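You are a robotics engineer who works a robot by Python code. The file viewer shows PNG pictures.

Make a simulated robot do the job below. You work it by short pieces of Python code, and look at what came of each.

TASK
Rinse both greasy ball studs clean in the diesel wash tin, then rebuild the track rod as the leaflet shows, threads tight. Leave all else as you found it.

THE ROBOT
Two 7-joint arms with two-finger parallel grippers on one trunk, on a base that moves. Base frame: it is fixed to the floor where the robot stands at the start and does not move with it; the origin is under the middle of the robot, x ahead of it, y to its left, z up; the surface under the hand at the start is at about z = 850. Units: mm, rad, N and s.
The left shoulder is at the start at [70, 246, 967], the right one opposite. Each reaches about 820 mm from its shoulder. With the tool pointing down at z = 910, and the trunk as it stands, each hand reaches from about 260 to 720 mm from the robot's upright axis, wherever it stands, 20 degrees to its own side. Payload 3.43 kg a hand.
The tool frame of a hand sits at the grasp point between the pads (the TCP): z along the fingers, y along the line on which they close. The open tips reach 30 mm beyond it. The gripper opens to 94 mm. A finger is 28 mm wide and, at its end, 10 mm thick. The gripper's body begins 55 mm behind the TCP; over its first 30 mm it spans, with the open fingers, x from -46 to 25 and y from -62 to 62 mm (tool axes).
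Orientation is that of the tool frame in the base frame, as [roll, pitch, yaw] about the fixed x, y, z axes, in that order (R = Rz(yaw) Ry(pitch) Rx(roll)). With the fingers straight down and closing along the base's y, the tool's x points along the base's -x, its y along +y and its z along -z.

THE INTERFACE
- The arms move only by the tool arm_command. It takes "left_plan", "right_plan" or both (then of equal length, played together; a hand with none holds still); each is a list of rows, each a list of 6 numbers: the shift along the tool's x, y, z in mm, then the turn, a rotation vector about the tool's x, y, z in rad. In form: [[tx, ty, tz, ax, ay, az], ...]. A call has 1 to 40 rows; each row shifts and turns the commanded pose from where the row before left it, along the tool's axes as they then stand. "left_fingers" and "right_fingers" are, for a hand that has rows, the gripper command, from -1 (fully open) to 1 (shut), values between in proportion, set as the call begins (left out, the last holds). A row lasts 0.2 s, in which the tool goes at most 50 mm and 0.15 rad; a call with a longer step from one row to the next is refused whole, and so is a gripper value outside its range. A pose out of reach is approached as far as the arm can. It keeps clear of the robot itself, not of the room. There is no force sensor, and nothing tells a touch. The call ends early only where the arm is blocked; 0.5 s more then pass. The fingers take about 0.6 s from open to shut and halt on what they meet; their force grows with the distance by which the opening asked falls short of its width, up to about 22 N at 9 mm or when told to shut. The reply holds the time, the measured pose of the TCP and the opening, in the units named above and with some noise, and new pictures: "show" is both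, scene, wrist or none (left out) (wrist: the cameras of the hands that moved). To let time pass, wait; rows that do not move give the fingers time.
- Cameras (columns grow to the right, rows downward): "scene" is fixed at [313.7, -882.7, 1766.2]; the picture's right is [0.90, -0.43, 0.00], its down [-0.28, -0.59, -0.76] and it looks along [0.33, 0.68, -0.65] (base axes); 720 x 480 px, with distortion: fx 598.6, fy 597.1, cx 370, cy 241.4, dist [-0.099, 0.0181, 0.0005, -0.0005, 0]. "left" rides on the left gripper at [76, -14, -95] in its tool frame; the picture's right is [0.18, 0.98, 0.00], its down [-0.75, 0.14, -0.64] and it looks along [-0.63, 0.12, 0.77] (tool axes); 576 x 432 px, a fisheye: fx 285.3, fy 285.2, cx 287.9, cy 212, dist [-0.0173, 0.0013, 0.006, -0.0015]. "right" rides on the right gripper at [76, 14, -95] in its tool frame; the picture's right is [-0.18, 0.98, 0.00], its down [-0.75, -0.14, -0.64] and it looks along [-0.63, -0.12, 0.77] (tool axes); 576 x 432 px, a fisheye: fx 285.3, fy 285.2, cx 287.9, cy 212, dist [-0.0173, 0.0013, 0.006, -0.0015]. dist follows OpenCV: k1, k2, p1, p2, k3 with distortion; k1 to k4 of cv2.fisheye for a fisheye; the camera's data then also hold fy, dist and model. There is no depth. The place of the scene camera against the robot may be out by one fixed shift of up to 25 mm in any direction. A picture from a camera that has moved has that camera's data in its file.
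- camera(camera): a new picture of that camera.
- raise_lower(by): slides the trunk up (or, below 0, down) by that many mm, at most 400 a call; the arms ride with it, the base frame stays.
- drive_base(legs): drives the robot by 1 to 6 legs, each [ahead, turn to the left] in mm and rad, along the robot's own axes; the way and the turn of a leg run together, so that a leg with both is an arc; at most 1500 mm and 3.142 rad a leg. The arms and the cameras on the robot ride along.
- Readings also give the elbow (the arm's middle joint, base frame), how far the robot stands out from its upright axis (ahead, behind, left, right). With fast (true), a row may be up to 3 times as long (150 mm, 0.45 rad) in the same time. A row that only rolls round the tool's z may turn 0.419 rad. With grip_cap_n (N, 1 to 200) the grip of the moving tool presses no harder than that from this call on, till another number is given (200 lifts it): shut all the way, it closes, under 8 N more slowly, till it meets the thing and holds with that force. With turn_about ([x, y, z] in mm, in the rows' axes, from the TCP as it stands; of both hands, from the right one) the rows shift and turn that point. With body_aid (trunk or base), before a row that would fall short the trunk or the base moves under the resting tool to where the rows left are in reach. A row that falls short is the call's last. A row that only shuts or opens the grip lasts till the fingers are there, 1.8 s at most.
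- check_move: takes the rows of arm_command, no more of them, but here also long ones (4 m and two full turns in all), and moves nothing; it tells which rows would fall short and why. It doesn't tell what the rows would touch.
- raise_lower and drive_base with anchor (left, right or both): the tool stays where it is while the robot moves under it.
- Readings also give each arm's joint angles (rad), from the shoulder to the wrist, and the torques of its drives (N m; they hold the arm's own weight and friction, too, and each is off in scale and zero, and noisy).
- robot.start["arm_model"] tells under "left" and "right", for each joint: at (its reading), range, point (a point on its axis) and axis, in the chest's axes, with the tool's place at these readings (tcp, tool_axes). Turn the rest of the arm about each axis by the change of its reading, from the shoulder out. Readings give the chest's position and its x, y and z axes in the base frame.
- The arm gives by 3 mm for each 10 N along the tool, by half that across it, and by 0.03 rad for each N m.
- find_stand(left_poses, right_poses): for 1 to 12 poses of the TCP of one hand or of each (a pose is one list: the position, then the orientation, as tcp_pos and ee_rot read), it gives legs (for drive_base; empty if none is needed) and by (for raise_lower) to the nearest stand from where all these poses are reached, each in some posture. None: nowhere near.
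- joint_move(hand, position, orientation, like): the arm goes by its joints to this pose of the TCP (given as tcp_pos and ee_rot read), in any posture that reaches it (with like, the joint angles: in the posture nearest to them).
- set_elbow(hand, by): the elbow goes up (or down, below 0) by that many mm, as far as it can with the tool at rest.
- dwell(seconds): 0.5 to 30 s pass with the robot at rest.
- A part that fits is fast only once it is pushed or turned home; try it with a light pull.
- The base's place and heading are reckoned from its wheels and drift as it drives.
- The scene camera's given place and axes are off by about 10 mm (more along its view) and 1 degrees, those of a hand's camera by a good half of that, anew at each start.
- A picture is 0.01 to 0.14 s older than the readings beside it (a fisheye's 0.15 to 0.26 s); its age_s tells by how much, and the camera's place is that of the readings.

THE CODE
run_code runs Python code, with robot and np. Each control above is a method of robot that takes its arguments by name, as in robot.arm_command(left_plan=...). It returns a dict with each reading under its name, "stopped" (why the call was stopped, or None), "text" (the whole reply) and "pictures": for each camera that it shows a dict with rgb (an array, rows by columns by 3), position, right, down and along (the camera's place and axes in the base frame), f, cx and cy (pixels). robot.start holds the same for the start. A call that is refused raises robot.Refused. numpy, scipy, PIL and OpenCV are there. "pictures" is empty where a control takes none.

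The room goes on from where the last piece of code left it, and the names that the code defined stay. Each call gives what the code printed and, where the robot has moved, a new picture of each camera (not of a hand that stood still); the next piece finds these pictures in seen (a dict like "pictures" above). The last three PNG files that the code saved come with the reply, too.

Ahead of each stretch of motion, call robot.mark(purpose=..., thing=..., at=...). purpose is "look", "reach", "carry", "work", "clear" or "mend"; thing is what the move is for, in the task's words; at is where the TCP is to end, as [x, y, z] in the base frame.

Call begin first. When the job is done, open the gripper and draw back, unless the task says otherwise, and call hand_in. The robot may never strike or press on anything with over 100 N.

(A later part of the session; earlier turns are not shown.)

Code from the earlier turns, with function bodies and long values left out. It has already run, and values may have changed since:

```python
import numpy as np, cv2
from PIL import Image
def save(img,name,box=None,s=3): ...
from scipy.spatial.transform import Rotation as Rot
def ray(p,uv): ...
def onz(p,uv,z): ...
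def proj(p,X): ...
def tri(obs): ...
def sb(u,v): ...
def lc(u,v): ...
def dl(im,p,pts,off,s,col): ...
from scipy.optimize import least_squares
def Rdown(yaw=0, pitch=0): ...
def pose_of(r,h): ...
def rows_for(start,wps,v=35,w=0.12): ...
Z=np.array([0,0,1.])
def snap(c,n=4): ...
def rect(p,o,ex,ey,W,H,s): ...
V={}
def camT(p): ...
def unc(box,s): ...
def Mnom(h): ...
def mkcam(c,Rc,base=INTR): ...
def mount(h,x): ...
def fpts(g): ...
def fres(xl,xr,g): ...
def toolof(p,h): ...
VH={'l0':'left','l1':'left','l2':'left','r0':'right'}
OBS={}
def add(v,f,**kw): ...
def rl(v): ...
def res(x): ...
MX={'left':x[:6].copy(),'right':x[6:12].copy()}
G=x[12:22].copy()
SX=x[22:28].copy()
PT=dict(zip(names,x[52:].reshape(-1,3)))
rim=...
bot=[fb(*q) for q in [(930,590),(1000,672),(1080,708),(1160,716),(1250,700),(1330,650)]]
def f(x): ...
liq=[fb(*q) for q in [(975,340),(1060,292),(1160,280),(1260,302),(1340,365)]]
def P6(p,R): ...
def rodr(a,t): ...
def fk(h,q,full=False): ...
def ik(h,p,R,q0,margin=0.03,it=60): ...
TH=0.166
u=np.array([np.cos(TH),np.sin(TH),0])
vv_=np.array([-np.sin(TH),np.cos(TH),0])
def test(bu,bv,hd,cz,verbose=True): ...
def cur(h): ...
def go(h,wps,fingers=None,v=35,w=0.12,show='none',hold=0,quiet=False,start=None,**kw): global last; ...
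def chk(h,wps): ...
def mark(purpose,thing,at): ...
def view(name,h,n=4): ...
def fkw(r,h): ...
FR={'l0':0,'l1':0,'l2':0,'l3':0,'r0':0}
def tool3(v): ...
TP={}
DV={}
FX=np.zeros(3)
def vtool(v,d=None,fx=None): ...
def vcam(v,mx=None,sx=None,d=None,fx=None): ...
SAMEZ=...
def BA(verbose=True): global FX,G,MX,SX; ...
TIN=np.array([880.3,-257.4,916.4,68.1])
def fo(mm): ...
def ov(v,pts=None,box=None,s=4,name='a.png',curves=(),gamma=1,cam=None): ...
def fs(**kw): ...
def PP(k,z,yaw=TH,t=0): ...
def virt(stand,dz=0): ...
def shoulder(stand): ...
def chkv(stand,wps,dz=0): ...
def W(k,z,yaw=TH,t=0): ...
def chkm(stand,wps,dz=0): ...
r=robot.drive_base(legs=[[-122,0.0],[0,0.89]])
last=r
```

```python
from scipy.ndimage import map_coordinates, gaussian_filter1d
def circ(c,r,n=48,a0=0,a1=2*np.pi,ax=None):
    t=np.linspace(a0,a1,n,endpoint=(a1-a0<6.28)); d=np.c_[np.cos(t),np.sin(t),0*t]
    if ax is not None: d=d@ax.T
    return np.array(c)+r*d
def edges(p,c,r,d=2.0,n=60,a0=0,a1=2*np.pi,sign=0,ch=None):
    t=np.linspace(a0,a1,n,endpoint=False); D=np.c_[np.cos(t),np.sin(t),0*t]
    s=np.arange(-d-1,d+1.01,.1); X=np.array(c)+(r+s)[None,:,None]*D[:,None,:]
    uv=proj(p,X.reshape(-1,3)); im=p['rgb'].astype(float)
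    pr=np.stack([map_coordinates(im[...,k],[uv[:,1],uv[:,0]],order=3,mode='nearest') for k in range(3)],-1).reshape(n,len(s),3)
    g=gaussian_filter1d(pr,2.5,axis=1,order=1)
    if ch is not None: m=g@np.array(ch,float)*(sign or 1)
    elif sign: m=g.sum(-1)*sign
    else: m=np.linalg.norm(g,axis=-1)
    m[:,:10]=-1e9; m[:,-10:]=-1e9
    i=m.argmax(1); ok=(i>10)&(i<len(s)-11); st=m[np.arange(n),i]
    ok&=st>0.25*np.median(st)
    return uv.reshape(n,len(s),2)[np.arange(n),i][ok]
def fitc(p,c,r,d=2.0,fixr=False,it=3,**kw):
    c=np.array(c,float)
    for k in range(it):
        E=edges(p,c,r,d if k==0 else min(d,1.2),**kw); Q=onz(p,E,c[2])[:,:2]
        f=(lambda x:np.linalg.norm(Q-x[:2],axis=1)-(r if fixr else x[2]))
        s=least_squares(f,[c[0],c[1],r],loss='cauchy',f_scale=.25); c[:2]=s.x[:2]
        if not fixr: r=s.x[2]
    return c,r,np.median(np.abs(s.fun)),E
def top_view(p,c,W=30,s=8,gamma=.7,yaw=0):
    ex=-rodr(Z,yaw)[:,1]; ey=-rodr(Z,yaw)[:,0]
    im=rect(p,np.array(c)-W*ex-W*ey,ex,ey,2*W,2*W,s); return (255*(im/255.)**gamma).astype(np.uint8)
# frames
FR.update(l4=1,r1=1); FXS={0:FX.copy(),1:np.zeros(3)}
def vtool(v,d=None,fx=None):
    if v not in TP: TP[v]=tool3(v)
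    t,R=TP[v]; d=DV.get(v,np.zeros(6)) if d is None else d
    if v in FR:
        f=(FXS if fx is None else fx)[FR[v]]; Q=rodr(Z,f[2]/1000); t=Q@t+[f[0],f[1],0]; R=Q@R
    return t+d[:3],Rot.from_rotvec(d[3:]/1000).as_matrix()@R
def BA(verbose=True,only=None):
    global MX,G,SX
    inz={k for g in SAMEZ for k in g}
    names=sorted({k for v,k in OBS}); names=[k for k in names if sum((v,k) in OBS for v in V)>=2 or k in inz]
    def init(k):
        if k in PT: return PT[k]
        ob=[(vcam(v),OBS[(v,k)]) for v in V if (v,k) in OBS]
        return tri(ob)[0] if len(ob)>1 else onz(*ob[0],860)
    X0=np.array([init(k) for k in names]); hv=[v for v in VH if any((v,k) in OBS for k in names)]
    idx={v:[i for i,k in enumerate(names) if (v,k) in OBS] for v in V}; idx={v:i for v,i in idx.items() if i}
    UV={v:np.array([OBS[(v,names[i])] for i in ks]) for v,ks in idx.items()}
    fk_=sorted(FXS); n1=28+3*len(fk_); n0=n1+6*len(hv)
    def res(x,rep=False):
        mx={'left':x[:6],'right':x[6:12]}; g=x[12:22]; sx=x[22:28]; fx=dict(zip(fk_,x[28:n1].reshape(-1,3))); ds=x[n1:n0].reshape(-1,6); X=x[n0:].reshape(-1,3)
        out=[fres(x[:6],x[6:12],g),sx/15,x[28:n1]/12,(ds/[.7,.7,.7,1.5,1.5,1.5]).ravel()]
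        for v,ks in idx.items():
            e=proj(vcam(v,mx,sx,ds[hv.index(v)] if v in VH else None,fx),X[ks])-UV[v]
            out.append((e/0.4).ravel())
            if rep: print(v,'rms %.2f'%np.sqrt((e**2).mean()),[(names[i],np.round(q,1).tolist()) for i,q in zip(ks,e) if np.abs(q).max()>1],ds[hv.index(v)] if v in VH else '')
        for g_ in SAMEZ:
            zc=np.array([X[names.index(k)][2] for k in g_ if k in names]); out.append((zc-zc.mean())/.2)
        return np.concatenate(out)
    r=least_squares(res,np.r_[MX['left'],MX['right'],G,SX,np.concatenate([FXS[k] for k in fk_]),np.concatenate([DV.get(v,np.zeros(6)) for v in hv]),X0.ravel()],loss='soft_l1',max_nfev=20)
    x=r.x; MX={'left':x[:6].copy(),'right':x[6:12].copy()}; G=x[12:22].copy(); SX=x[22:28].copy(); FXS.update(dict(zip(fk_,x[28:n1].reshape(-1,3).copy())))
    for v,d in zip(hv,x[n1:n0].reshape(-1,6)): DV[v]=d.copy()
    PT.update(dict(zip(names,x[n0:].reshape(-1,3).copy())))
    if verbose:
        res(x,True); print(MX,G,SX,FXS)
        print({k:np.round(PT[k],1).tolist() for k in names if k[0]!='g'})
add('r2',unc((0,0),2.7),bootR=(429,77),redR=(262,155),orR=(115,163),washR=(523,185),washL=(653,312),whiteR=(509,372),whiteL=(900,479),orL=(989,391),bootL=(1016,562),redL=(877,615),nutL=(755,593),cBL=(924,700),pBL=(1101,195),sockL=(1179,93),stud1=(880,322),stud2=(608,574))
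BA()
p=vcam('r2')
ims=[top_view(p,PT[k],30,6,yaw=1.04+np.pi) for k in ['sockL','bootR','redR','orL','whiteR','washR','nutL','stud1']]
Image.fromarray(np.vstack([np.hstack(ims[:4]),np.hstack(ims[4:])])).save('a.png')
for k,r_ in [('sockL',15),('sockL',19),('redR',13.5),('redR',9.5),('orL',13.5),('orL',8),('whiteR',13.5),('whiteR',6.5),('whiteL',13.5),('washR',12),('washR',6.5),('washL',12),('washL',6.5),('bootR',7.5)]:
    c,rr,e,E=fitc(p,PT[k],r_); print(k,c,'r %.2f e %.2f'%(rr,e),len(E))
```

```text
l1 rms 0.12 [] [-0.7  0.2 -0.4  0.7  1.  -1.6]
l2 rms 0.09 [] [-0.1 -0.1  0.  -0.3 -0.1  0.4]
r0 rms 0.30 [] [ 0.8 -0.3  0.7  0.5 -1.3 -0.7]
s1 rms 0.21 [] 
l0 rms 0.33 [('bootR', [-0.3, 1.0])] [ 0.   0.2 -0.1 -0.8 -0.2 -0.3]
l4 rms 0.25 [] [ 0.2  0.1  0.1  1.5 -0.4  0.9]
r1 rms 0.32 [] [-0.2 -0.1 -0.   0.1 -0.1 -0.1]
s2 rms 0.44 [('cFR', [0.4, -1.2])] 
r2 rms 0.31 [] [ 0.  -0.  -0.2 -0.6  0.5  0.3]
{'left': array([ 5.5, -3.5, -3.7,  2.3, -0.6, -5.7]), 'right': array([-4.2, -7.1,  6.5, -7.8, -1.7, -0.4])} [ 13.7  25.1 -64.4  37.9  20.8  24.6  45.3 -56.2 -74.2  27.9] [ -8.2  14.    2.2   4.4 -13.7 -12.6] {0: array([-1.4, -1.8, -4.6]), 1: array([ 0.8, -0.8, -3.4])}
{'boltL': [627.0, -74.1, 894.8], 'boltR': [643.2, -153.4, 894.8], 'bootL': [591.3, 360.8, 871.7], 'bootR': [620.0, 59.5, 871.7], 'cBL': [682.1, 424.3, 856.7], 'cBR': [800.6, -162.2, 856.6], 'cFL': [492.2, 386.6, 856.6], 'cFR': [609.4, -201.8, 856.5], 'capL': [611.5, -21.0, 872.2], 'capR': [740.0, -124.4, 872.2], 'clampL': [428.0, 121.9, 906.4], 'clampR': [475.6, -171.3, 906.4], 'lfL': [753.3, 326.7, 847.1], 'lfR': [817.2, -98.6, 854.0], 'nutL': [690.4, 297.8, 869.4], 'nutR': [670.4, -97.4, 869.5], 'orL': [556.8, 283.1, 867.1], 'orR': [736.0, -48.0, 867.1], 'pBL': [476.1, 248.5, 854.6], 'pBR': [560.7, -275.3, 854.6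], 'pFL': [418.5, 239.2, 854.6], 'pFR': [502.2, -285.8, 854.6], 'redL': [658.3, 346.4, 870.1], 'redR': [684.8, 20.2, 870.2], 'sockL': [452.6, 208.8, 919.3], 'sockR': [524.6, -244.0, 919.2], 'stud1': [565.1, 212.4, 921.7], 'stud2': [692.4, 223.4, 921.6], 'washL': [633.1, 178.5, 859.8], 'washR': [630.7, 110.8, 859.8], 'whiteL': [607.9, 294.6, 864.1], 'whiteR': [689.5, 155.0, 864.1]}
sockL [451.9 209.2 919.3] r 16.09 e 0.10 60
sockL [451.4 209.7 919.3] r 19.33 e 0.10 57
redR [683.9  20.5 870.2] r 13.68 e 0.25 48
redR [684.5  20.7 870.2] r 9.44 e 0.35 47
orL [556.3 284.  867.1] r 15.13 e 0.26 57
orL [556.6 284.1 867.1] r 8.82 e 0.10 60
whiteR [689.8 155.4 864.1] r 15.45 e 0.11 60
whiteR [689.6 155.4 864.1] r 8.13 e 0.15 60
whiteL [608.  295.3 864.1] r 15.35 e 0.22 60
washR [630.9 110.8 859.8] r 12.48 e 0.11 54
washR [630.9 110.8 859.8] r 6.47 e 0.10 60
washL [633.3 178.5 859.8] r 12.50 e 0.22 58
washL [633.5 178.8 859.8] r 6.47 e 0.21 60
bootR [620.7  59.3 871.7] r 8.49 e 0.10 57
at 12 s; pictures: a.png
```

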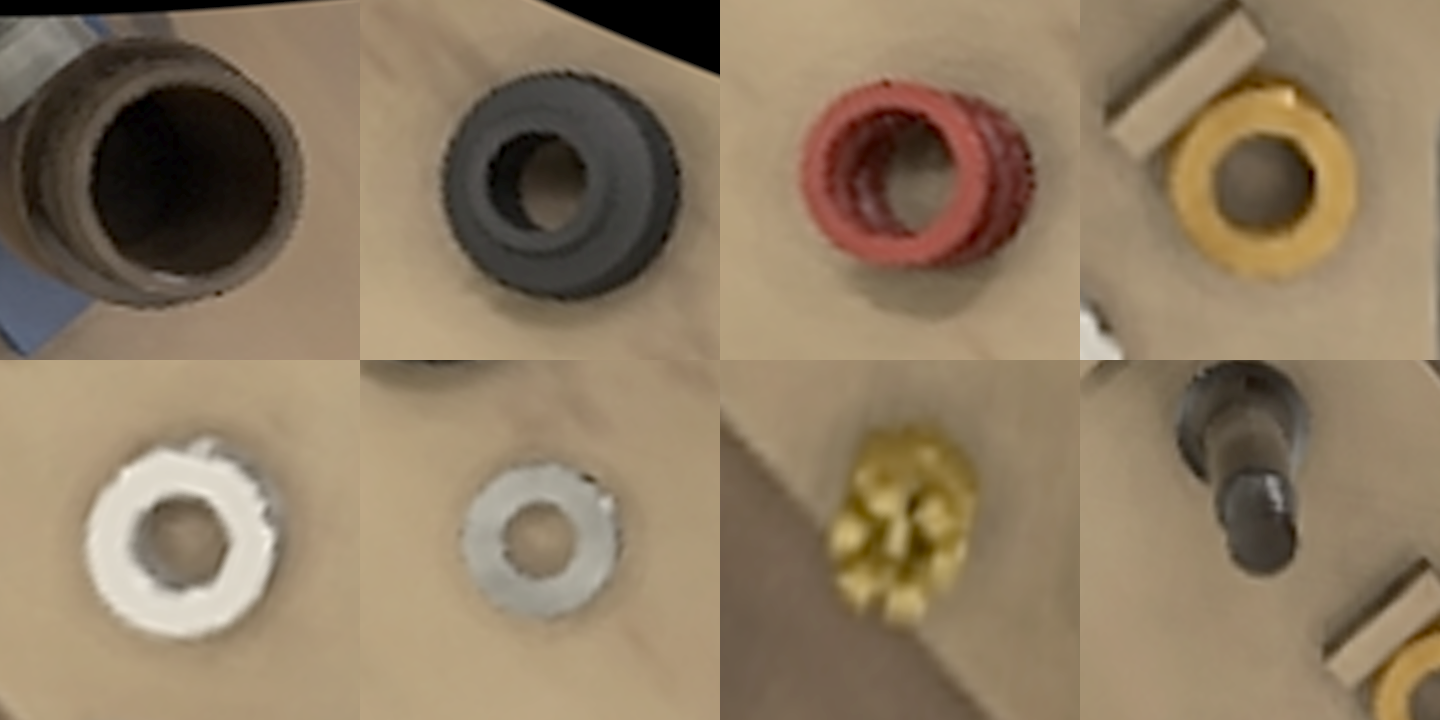

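```python
H_='right'
Rg=Rdown(0.8)
mark('reach','greasy ball stud',np.r_[PT['stud1'][:2],934])
r=go(H_,[(np.r_[PT['stud1'][:2],972],Rg)],fingers=fo(40),v=25)
view('r3',H_,6)
ov('r3',{k:X for k,X in PT.items() if k[0]!='g'},(150,20,450,290),5,gamma=.7);
```

```text
right t 13.4 pos [565.5 211.7 970.7] err [ 0.4 -0.7 -1.3] roterr [-2.5  0.2  4.6] open 39.9 q [2.882, -0.096, -0.394, 1.689, 0.625, -1.489, 0.237]
r3 cam-reading offset [-0.6  0.9 -0.2] [-1.9  2.5 -2.3]
at 13 s; pictures: scene, right, a.png
```

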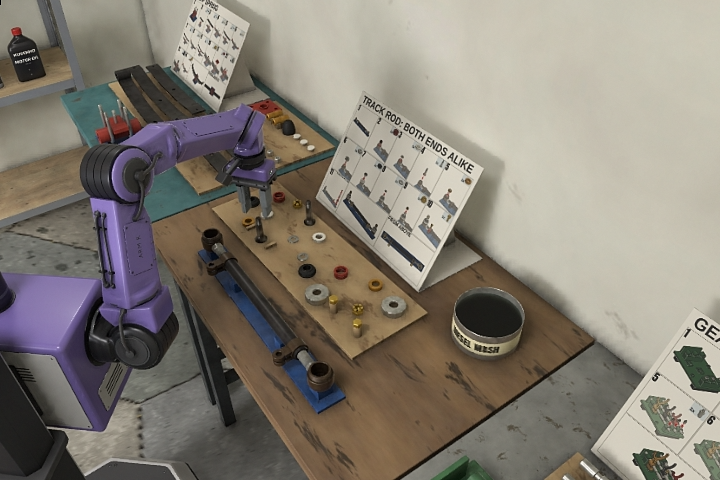

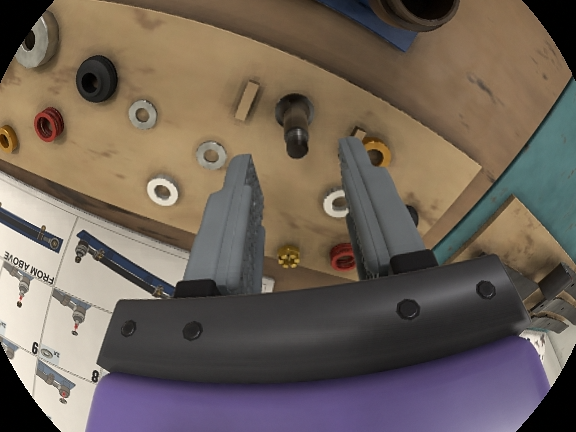

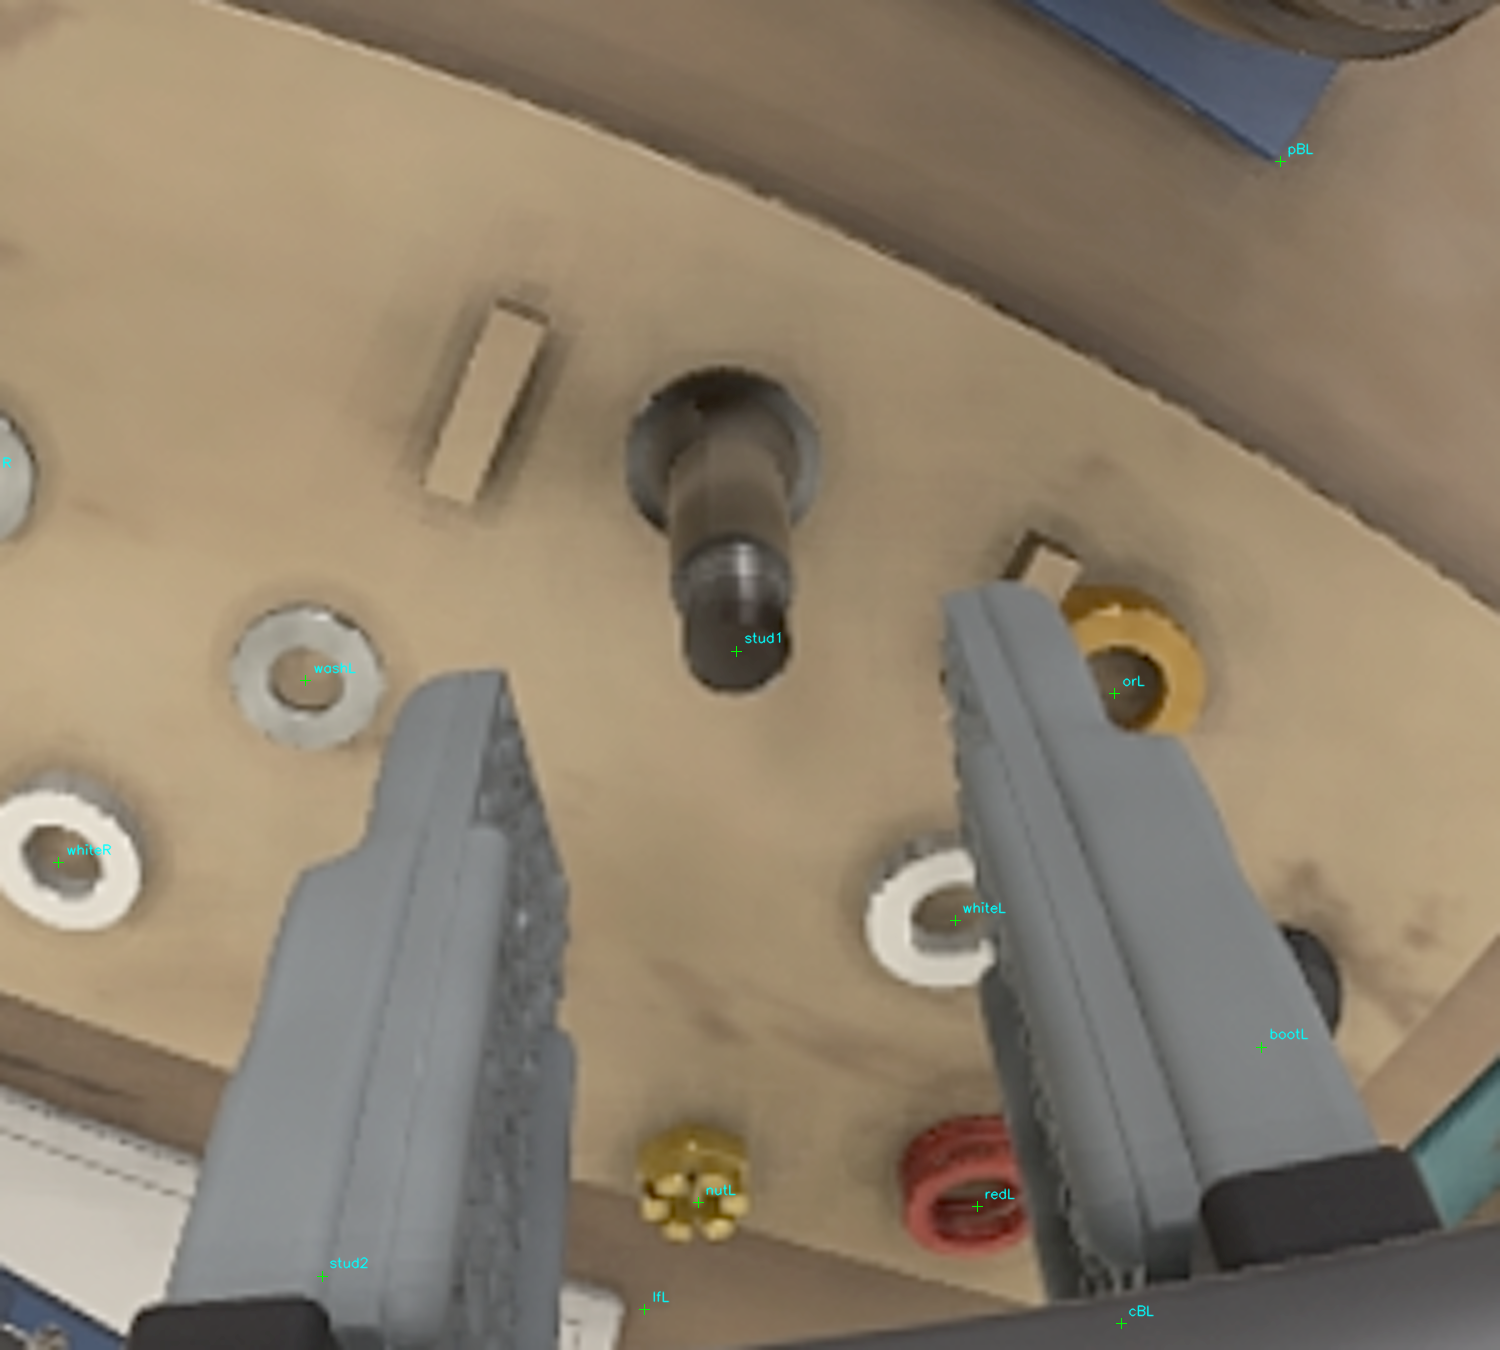

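```python
p=vcam('r3')
for k,r_ in [('washL',12.5),('washL',6.47),('washR',12.5),('washR',6.47),('whiteR',15.4)]:
    c,rr,e,E=fitc(p,PT[k],r_); print(k,c-PT[k],'r %.2f e %.2f'%(rr,e),len(E))
c,rr,e,E=fitc(p,PT['stud1'],5.5,a0=0.8-1.7,a1=0.8+1.7); print('top',c,rr,e)
c2,rr,e,E=fitc(p,np.r_[PT['stud1'][:2],860],14,a0=0.8+0.9,a1=0.8+5.4); print('base',c2,rr,e)
add('r3',unc((150,20),5),pBL=(1277,161),washL=(307,679),whiteR=(61,861),nutL=(695,1205),redL=(977,1208),stud1=(736,648))
for k,r_ in [('washR',6.47),('bootR',8.5),('redR',9.45)]: OBS[('r3',k)]=proj(p,fitc(p,PT[k],r_,d=1.5)[0])
def goV(v,wps,**kw): return go(VH[v],wps,start=vtool(v),**kw)
TIPZ=28.5
pgr=np.r_[PT['stud1'][:2],921.7+TIPZ-16]
goV('r3',[(pgr,Rg)],v=15)
def grip(h,c,**kw):
    global last
    last=robot.arm_command(**{h+'_plan':[[0.]*6],h+'_fingers':float(c)},**kw); print('open',last[h+'_opening'],last[h+'_tcp_pos'],last['stopped']); return last
grip(H_,1)
view('r4',H_,6)
ov('r4',{},(150,20,450,290),5,gamma=.7);
```

```text
washL [0.1 0.  0. ] r 12.47 e 0.20 57
washL [0.1 0.  0. ] r 6.36 e 0.19 60
washR [-0.1  0.4  0. ] r 12.58 e 0.19 56
washR [-0.1  0.4  0. ] r 6.34 e 0.10 60
whiteR [-0.2  0.4  0. ] r 15.42 e 0.10 60
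top [564.6 211.9 921.7] 5.94279541453843 0.0952150276797048
base [565.1 212.3 860. ] 14.554926827428282 0.1829664334159382
Traceback (most recent call last):
  File "code26", line 12, in <module>
    goV('r3',[(pgr,Rg)],v=15)
    ~~~^^^^^^^^^^^^^^^^^^^^^^
TypeError: goV() got multiple values for argument 'v'
at 13 s; pictures: none, as the robot has not moved
```

```python
def goV(vw,wps,**kw): return go(VH[vw],wps,start=vtool(vw),**kw)
goV('r3',[(pgr,Rg)],v=15)
def grip(h,c,**kw):
    global last
    last=robot.arm_command(**{h+'_plan':[[0.]*6],h+'_fingers':float(c)},**kw); print('open',last[h+'_opening'],last[h+'_tcp_pos'],last['stopped']); return last
grip(H_,1)
view('r4',H_,6)
ov('r4',{},(150,20,450,290),5,gamma=.7);
```

```text
right t 14.4 pos [565.1 212.  934.6] err [-0.  -0.4  0.4] roterr [ 2.5 -0.3 -4.4] open 39.9 q [2.848, -0.093, -0.389, 1.761, 0.595, -1.353, 0.18]
open 14.3 [565.1, 212.0, 934.7] None
r4 cam-reading offset [-0.1  0.1 -0.8] [-0.  -0.5 -0.6]
at 15 s; pictures: scene, right, a.png
```

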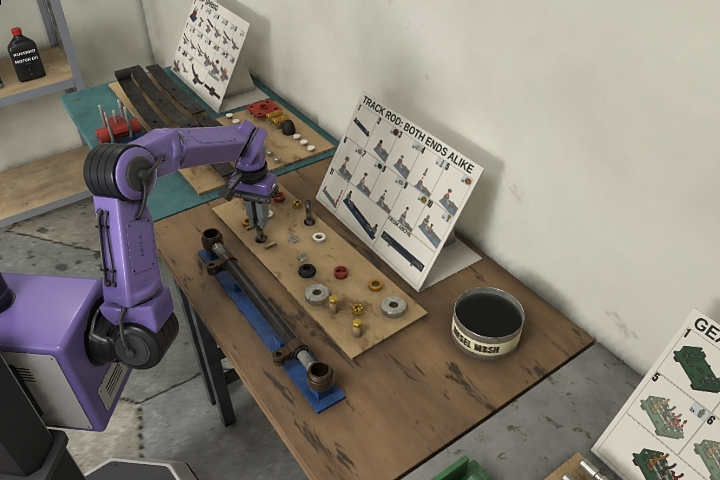

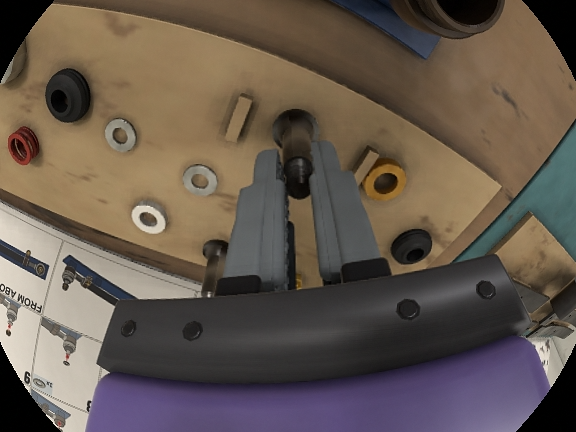

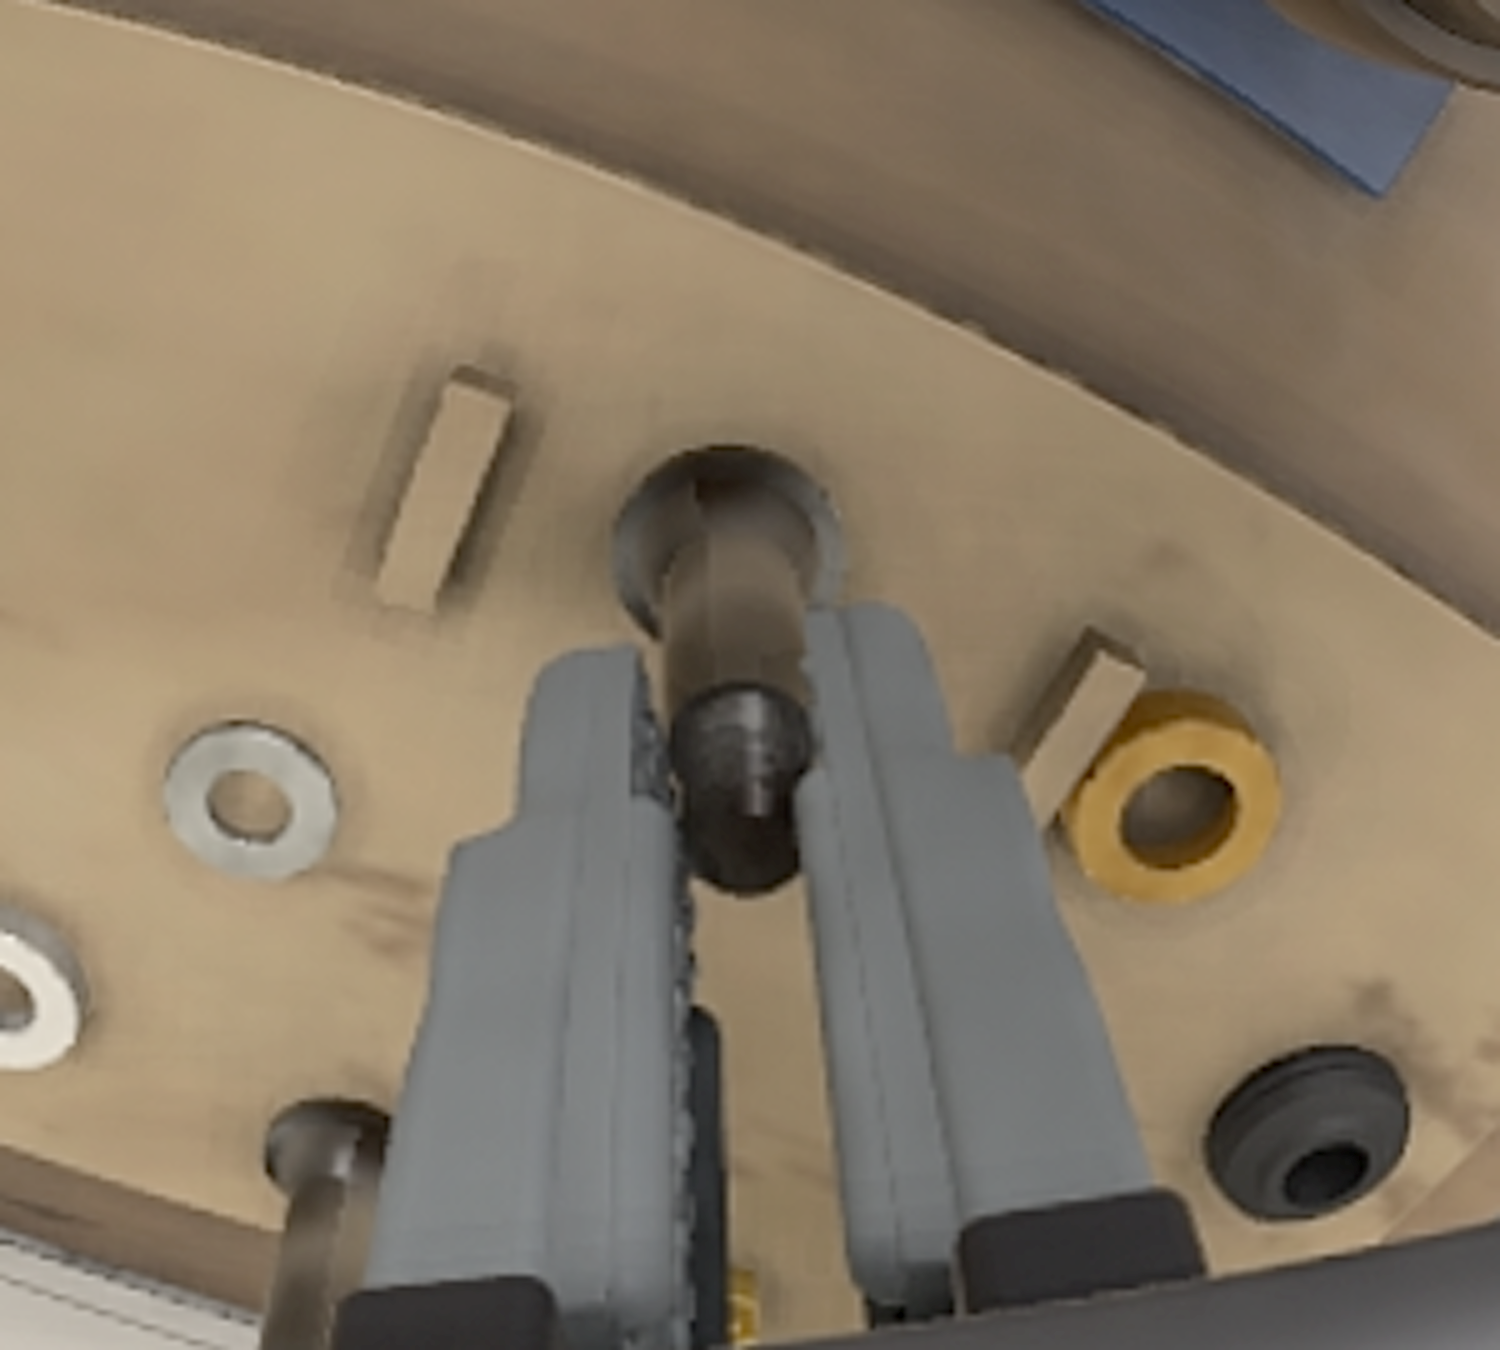

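```python
def zfit(p,xy,uv,z0=900): 
    s=least_squares(lambda z:proj(p,[xy[0],xy[1],z[0]])-uv,[z0]); return s.x[0],s.fun
f_=unc((150,20),5); p=vcam('r4'); t,R=vtool('r4'); ax=PT['stud1'][:2]
near=ax+7.4*R[:2,0]
print('shoulder',zfit(p,near,f_(742,685)),'top far edge',zfit(p,ax-5.9*R[:2,0],f_(748,896)),'tip z',t[2]-TIPZ)
p3=vcam('r3'); print('shoulder r3',zfit(p3,near,f_(733,537)),zfit(p3,ax-5.9*R[:2,0],f_(736,693)))
cs=[circ(np.r_[ax,z],r_,40) for z,r_ in [(921.7,5.9),(906,7.4),(857,14.5)]]
tips=[t+R@np.array([x,s*7.15,TIPZ]) for s in (-1,1) for x in np.linspace(-13.7,13.7,15)]
ov('r4',{},(240,90,360,220),10,gamma=.6,curves=cs+[np.array(tips)]);
```

```text
shoulder (np.float64(906.8144320365326), array([-2. ,  0.1])) top far edge (np.float64(921.7771428874651), array([ 2.9, -0.2])) tip z 906.3082740587253
shoulder r3 (np.float64(907.0971664112028), array([-2.2,  0.1])) (np.float64(920.6084169261329), array([ 1.7, -0.1]))
at 15 s; pictures: a.png
```

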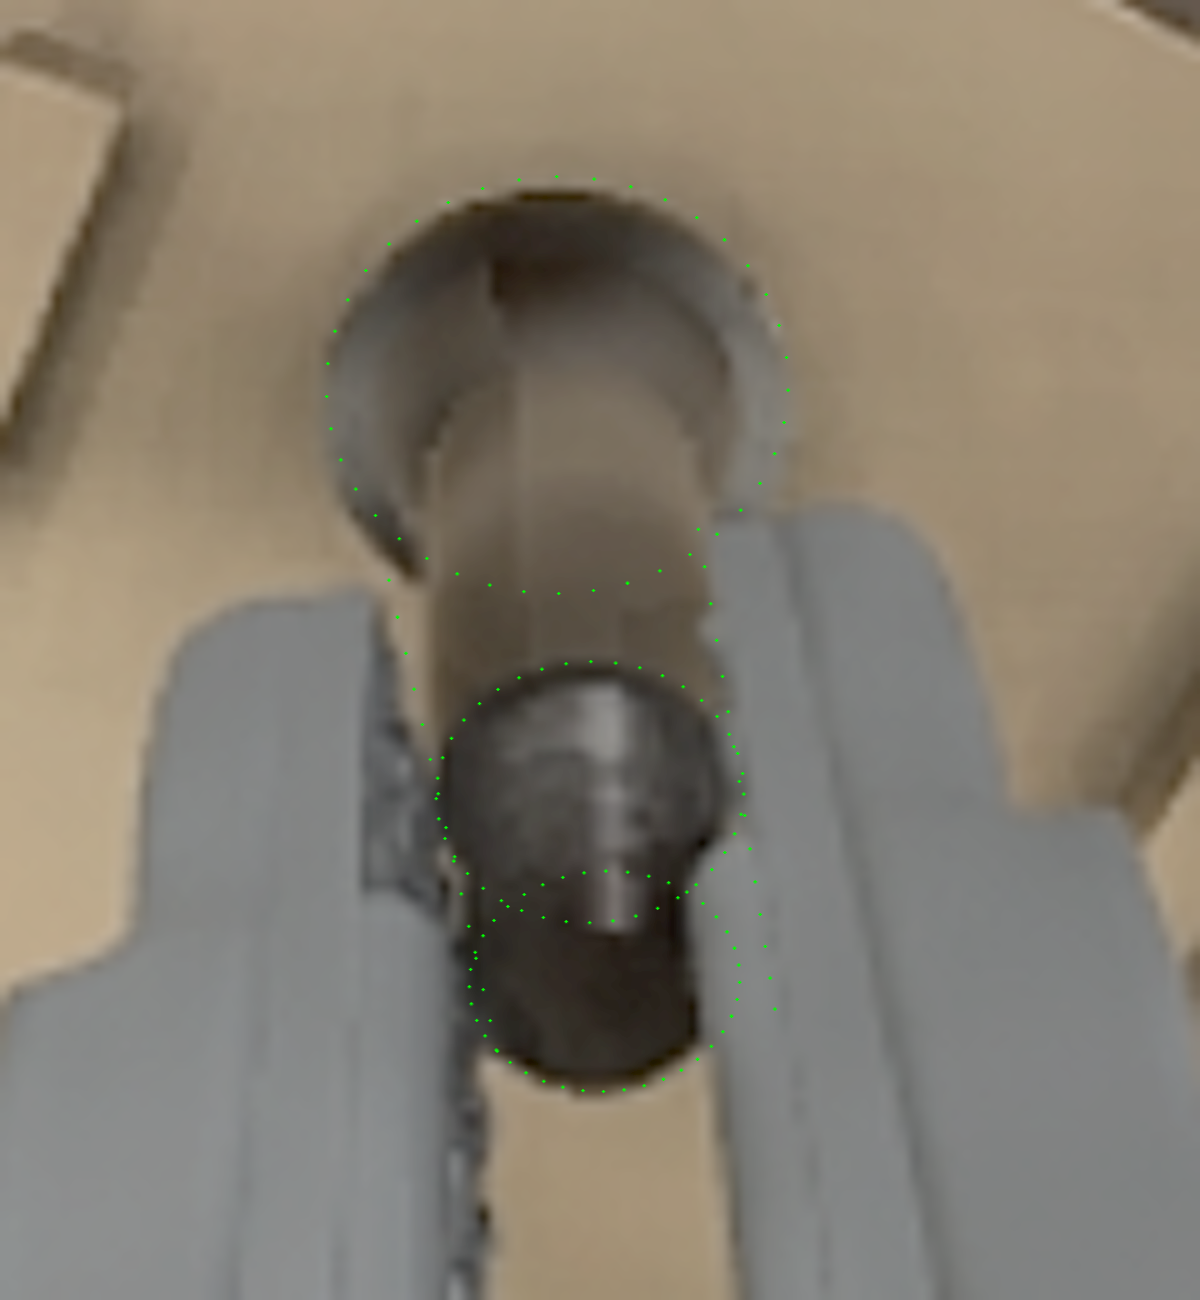

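```python
def rel(h,rows,fingers=None,quiet=False,**kw):
    global last
    a={h+'_plan':[[float(x) for x in r_] for r_ in rows]}
    if fingers is not None: a[h+'_fingers']=float(fingers)
    last=robot.arm_command(**a,**kw); r=last
    odd=[l for l in r['text'].split('\n') if any(s in l for s in ['reach','short','block','stop'])]
    if r['stopped'] or odd: print('!!',r['stopped'],odd)
    if not quiet: print('t',r['t'],'pos',r[h+'_tcp_pos'],'rot',r[h+'_ee_rot'],'open',r[h+'_opening'],'q7',r[h+'_joint angles'][6],'tau',r[h+'_joint torques'])
    return r
mark('mend','greasy ball stud',[565,212,938])
rel(H_,[[0]*6,[0,0,-3.2,0,0,0]],fingers=fo(22))
grip(H_,1)
view('r5',H_,6)
ov('r5',{},(240,90,360,220),10,gamma=.6);
t,R=vtool('r5'); print(t)
sh=np.array(last['chest position'])+np.array(last['chest axes']).T@np.array([70,-246,0]); print(sh)
Sc=vcam('s1'); TIN=least_squares(lambda x:np.r_[np.linalg.norm(onz(Sc,rim,x[2])[:,:2]-x[:2],axis=1)-x[3],np.linalg.norm(onz(Sc,bot,851)[:,:2]-x[:2],axis=1)-x[3]],TIN).x; print(TIN)
print(least_squares(lambda z:np.linalg.norm(onz(Sc,liq,z[0])[:,:2]-TIN[:2],axis=1)-TIN[3]+2,[890]).x)
az=np.arctan2(*(TIN[:2]-sh[:2])[::-1]); print(az,np.linalg.norm(TIN[:2]-sh[:2]))
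SB=t[2]-856.7; print('stud base below TCP',SB)
for tl in [20,25,30]:
    Rt=Rdown(az,np.radians(tl))
    base_h=np.r_[TIN[:2],945]; ph=base_h-Rt[:,2]*SB; pd=ph-Z*80
    print(tl,ph,chk(H_,[(t+Z*75,R),(ph,Rt),(pd,Rt)]))
```

```text
t 15.9 pos [565.7, 213.1, 937.0] rot [3.14, 0.003, -2.346] open 21.9 q7 0.182 tau [16.56, -0.74, -1.77, -8.06, 0.08, -0.21, 0.01]
open 10.6 [565.7, 213.3, 937.3] None
r5 cam-reading offset [-1.3 -0.8 -1.3] [ 0.9 -2.7 -1.8]
[565.4 213.3 937.3]
[263.1 -72.  967.4]
[ 877.4 -261.1  918.1   67.9]
[903.7]
-0.2985125304364722 642.6865045214317
stud base below TCP 80.55199533524626
20 [ 851.  -253.  1020.7] every row is in reach
25 [ 844.8 -251.  1018. ] every row is in reach
30 [ 838.9 -249.2 1014.8] every row is in reach
at 17 s; pictures: scene, right, a.png
```

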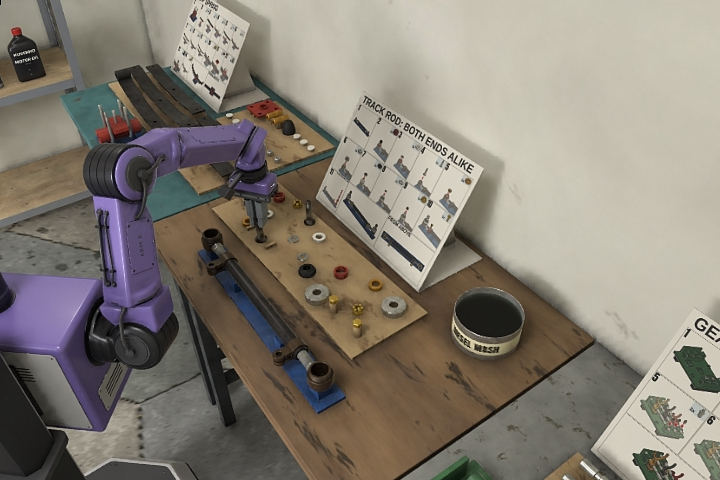

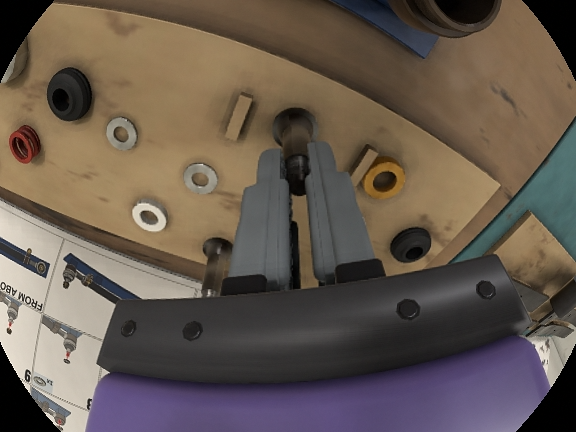

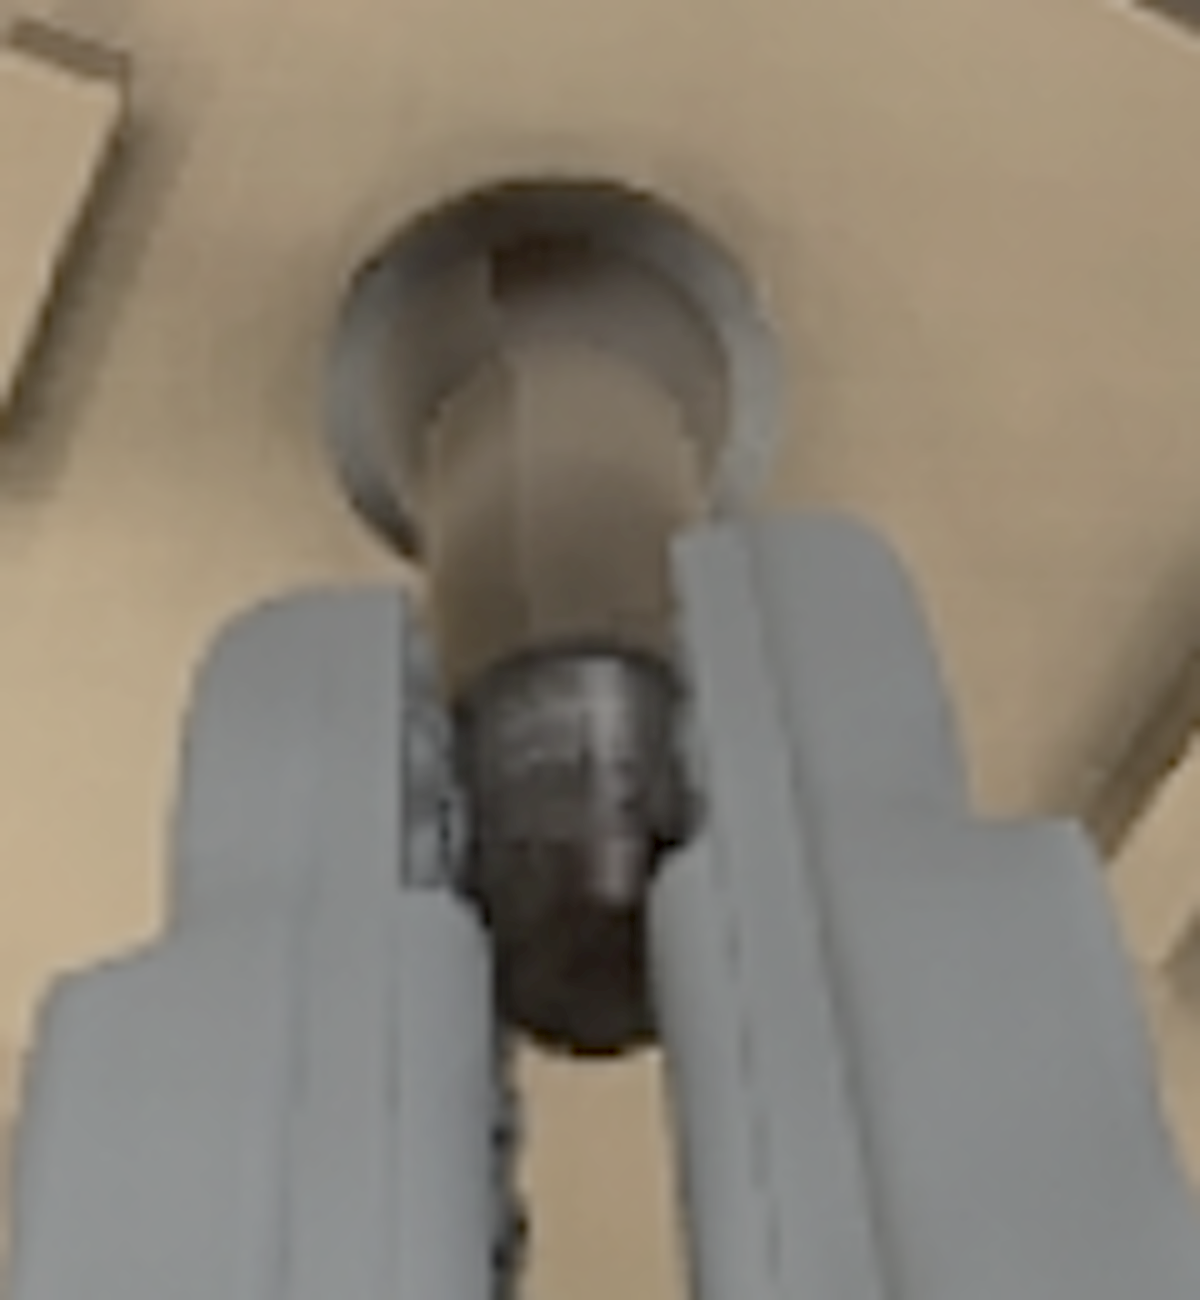

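```python
AZT=az; Rt=Rdown(AZT,np.radians(25))
ph=np.r_[TIN[:2],945]-Rt[:,2]*SB
mark('carry','greasy ball stud',ph)
t,R=cur(H_)
r=go(H_,[(t+Z*30,R,15),(t+np.array([15,-25,78]),R,30),(np.array([700,-110,1020.]),Rdown(0.1,np.radians(10))),(ph,Rt)],v=35)
view('r6',H_,6)
ov('r6',{},(100,0,500,290),3.8,gamma=.7,curves=[circ(TIN[:3],TIN[3],80),circ(np.r_[TIN[:2],903.7],TIN[3]-2,80)]);
V['s3']=snap('scene',6); save(V['s3']['rgb'],'b.png',(420,240,540,370),8)
```

```text
right t 21.2 pos [ 842.  -250.9 1020.6] err [-2.8  0.1  2.6] roterr [-1.  -1.4 -1.3] open 10.6 q [2.674, 0.553, -1.539, 1.026, 0.925, -1.326, 0.131]
r6 cam-reading offset [ 1.6 -0.2 -0.9] [ 3.3 -0.3 -0.6]
at 21 s; pictures: scene, right, a.png, b.png
```

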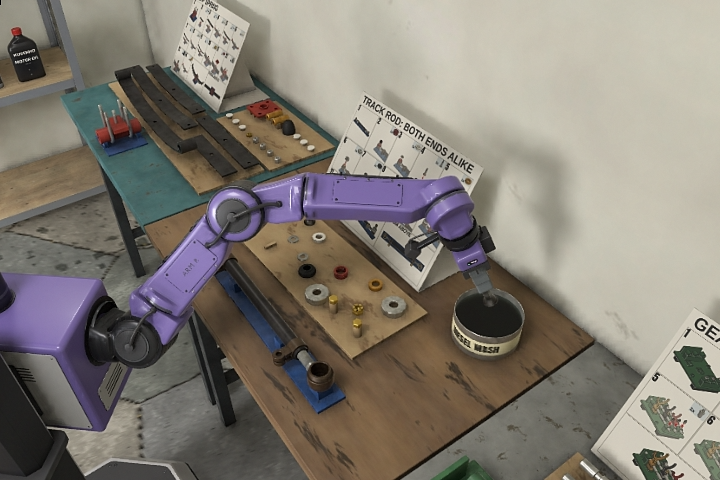

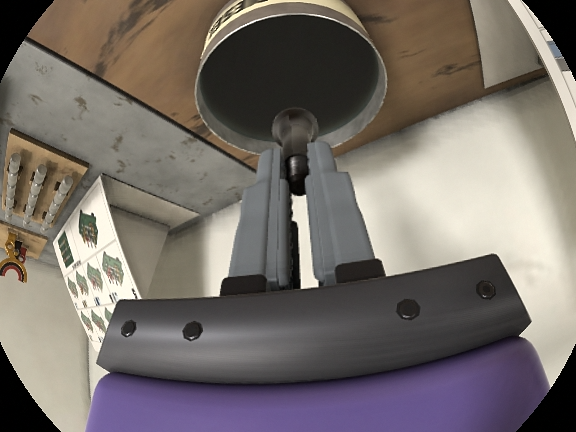

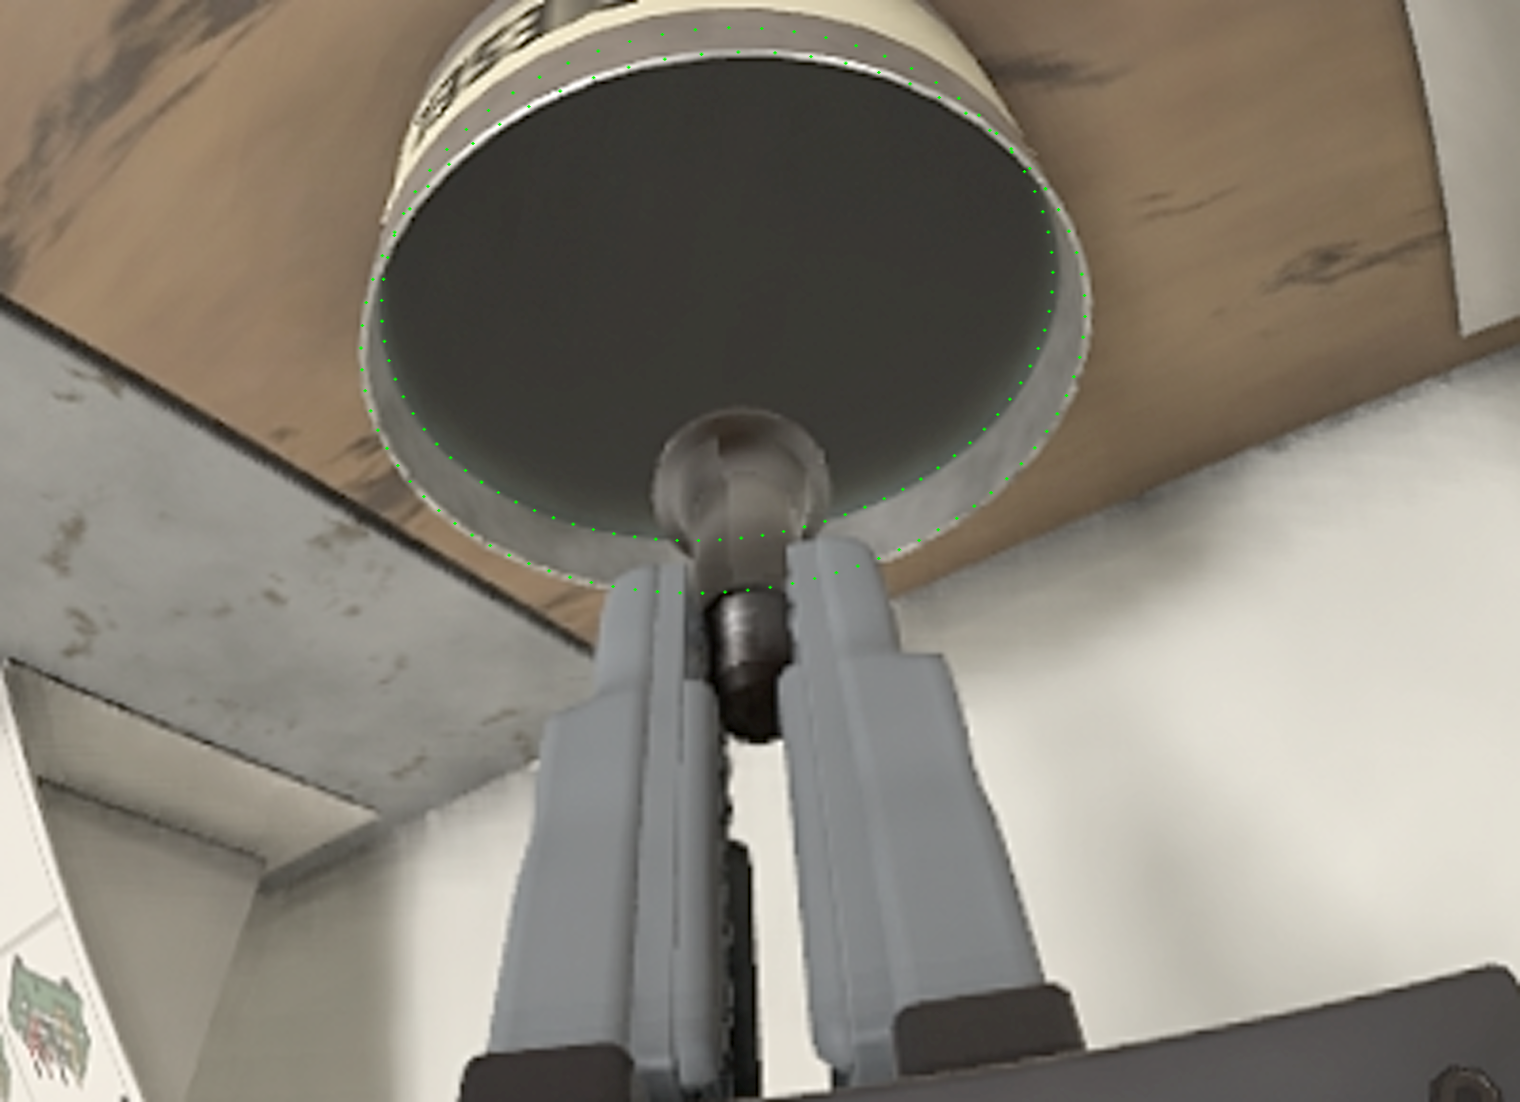

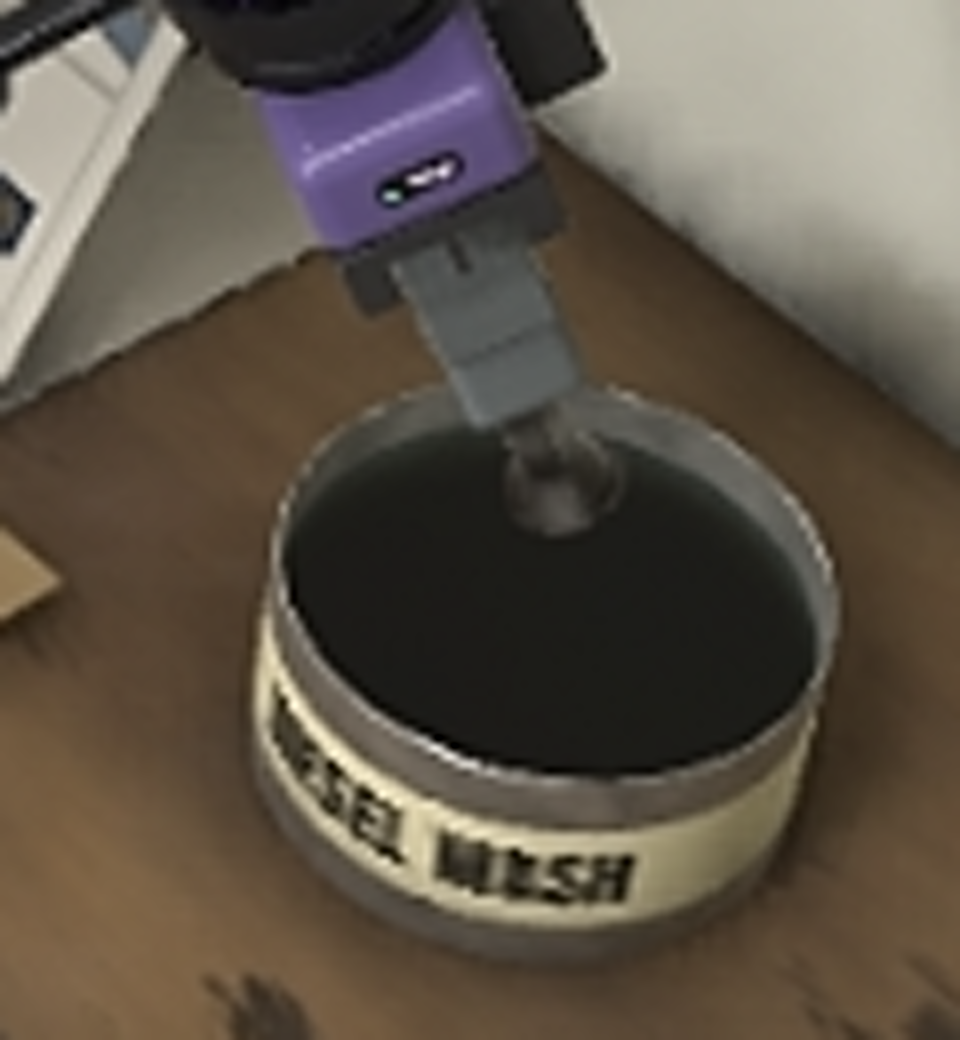

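```python
e1=np.array([np.cos(AZT),np.sin(AZT),0]); e2=np.array([-e1[1],e1[0],0])
pdip=np.r_[TIN[:2],866]+e1*8-Rt[:,2]*SB
def swish(n,rad=19,k=8):
    return [(pdip+rad*(-e1*np.cos(a)+e2*np.sin(a)),Rt) for a in np.arange(1,n*k+1)*2*np.pi/k]
c=chk(H_,[(pdip,Rt)]+swish(1)); print(c)
if 'every' in c:
    mark('work','greasy ball stud',pdip)
    r=goV('r6',[(pdip-e1*10,Rt,22)]+swish(3),v=25)
    view('r7',H_,4)
    ov('r7',{},(100,0,500,290),3.8,gamma=.7);
    V['s4']=snap('scene',6); save(V['s4']['rgb'],'b.png',(420,240,540,370),8)
```

```text
every row is in reach
right t 27.4 pos [ 836.3 -251.   936.9] err [ 2.  -3.2 -2.1] roterr [ 2.  -1.3 -1. ] open 10.6 q [2.585, 0.536, -1.487, 1.271, 0.974, -1.07, -0.075]
r7 cam-reading offset [-0.7  1.3 -0.3] [0.5 1.5 0.1]
at 27 s; pictures: scene, right, a.png, b.png
```

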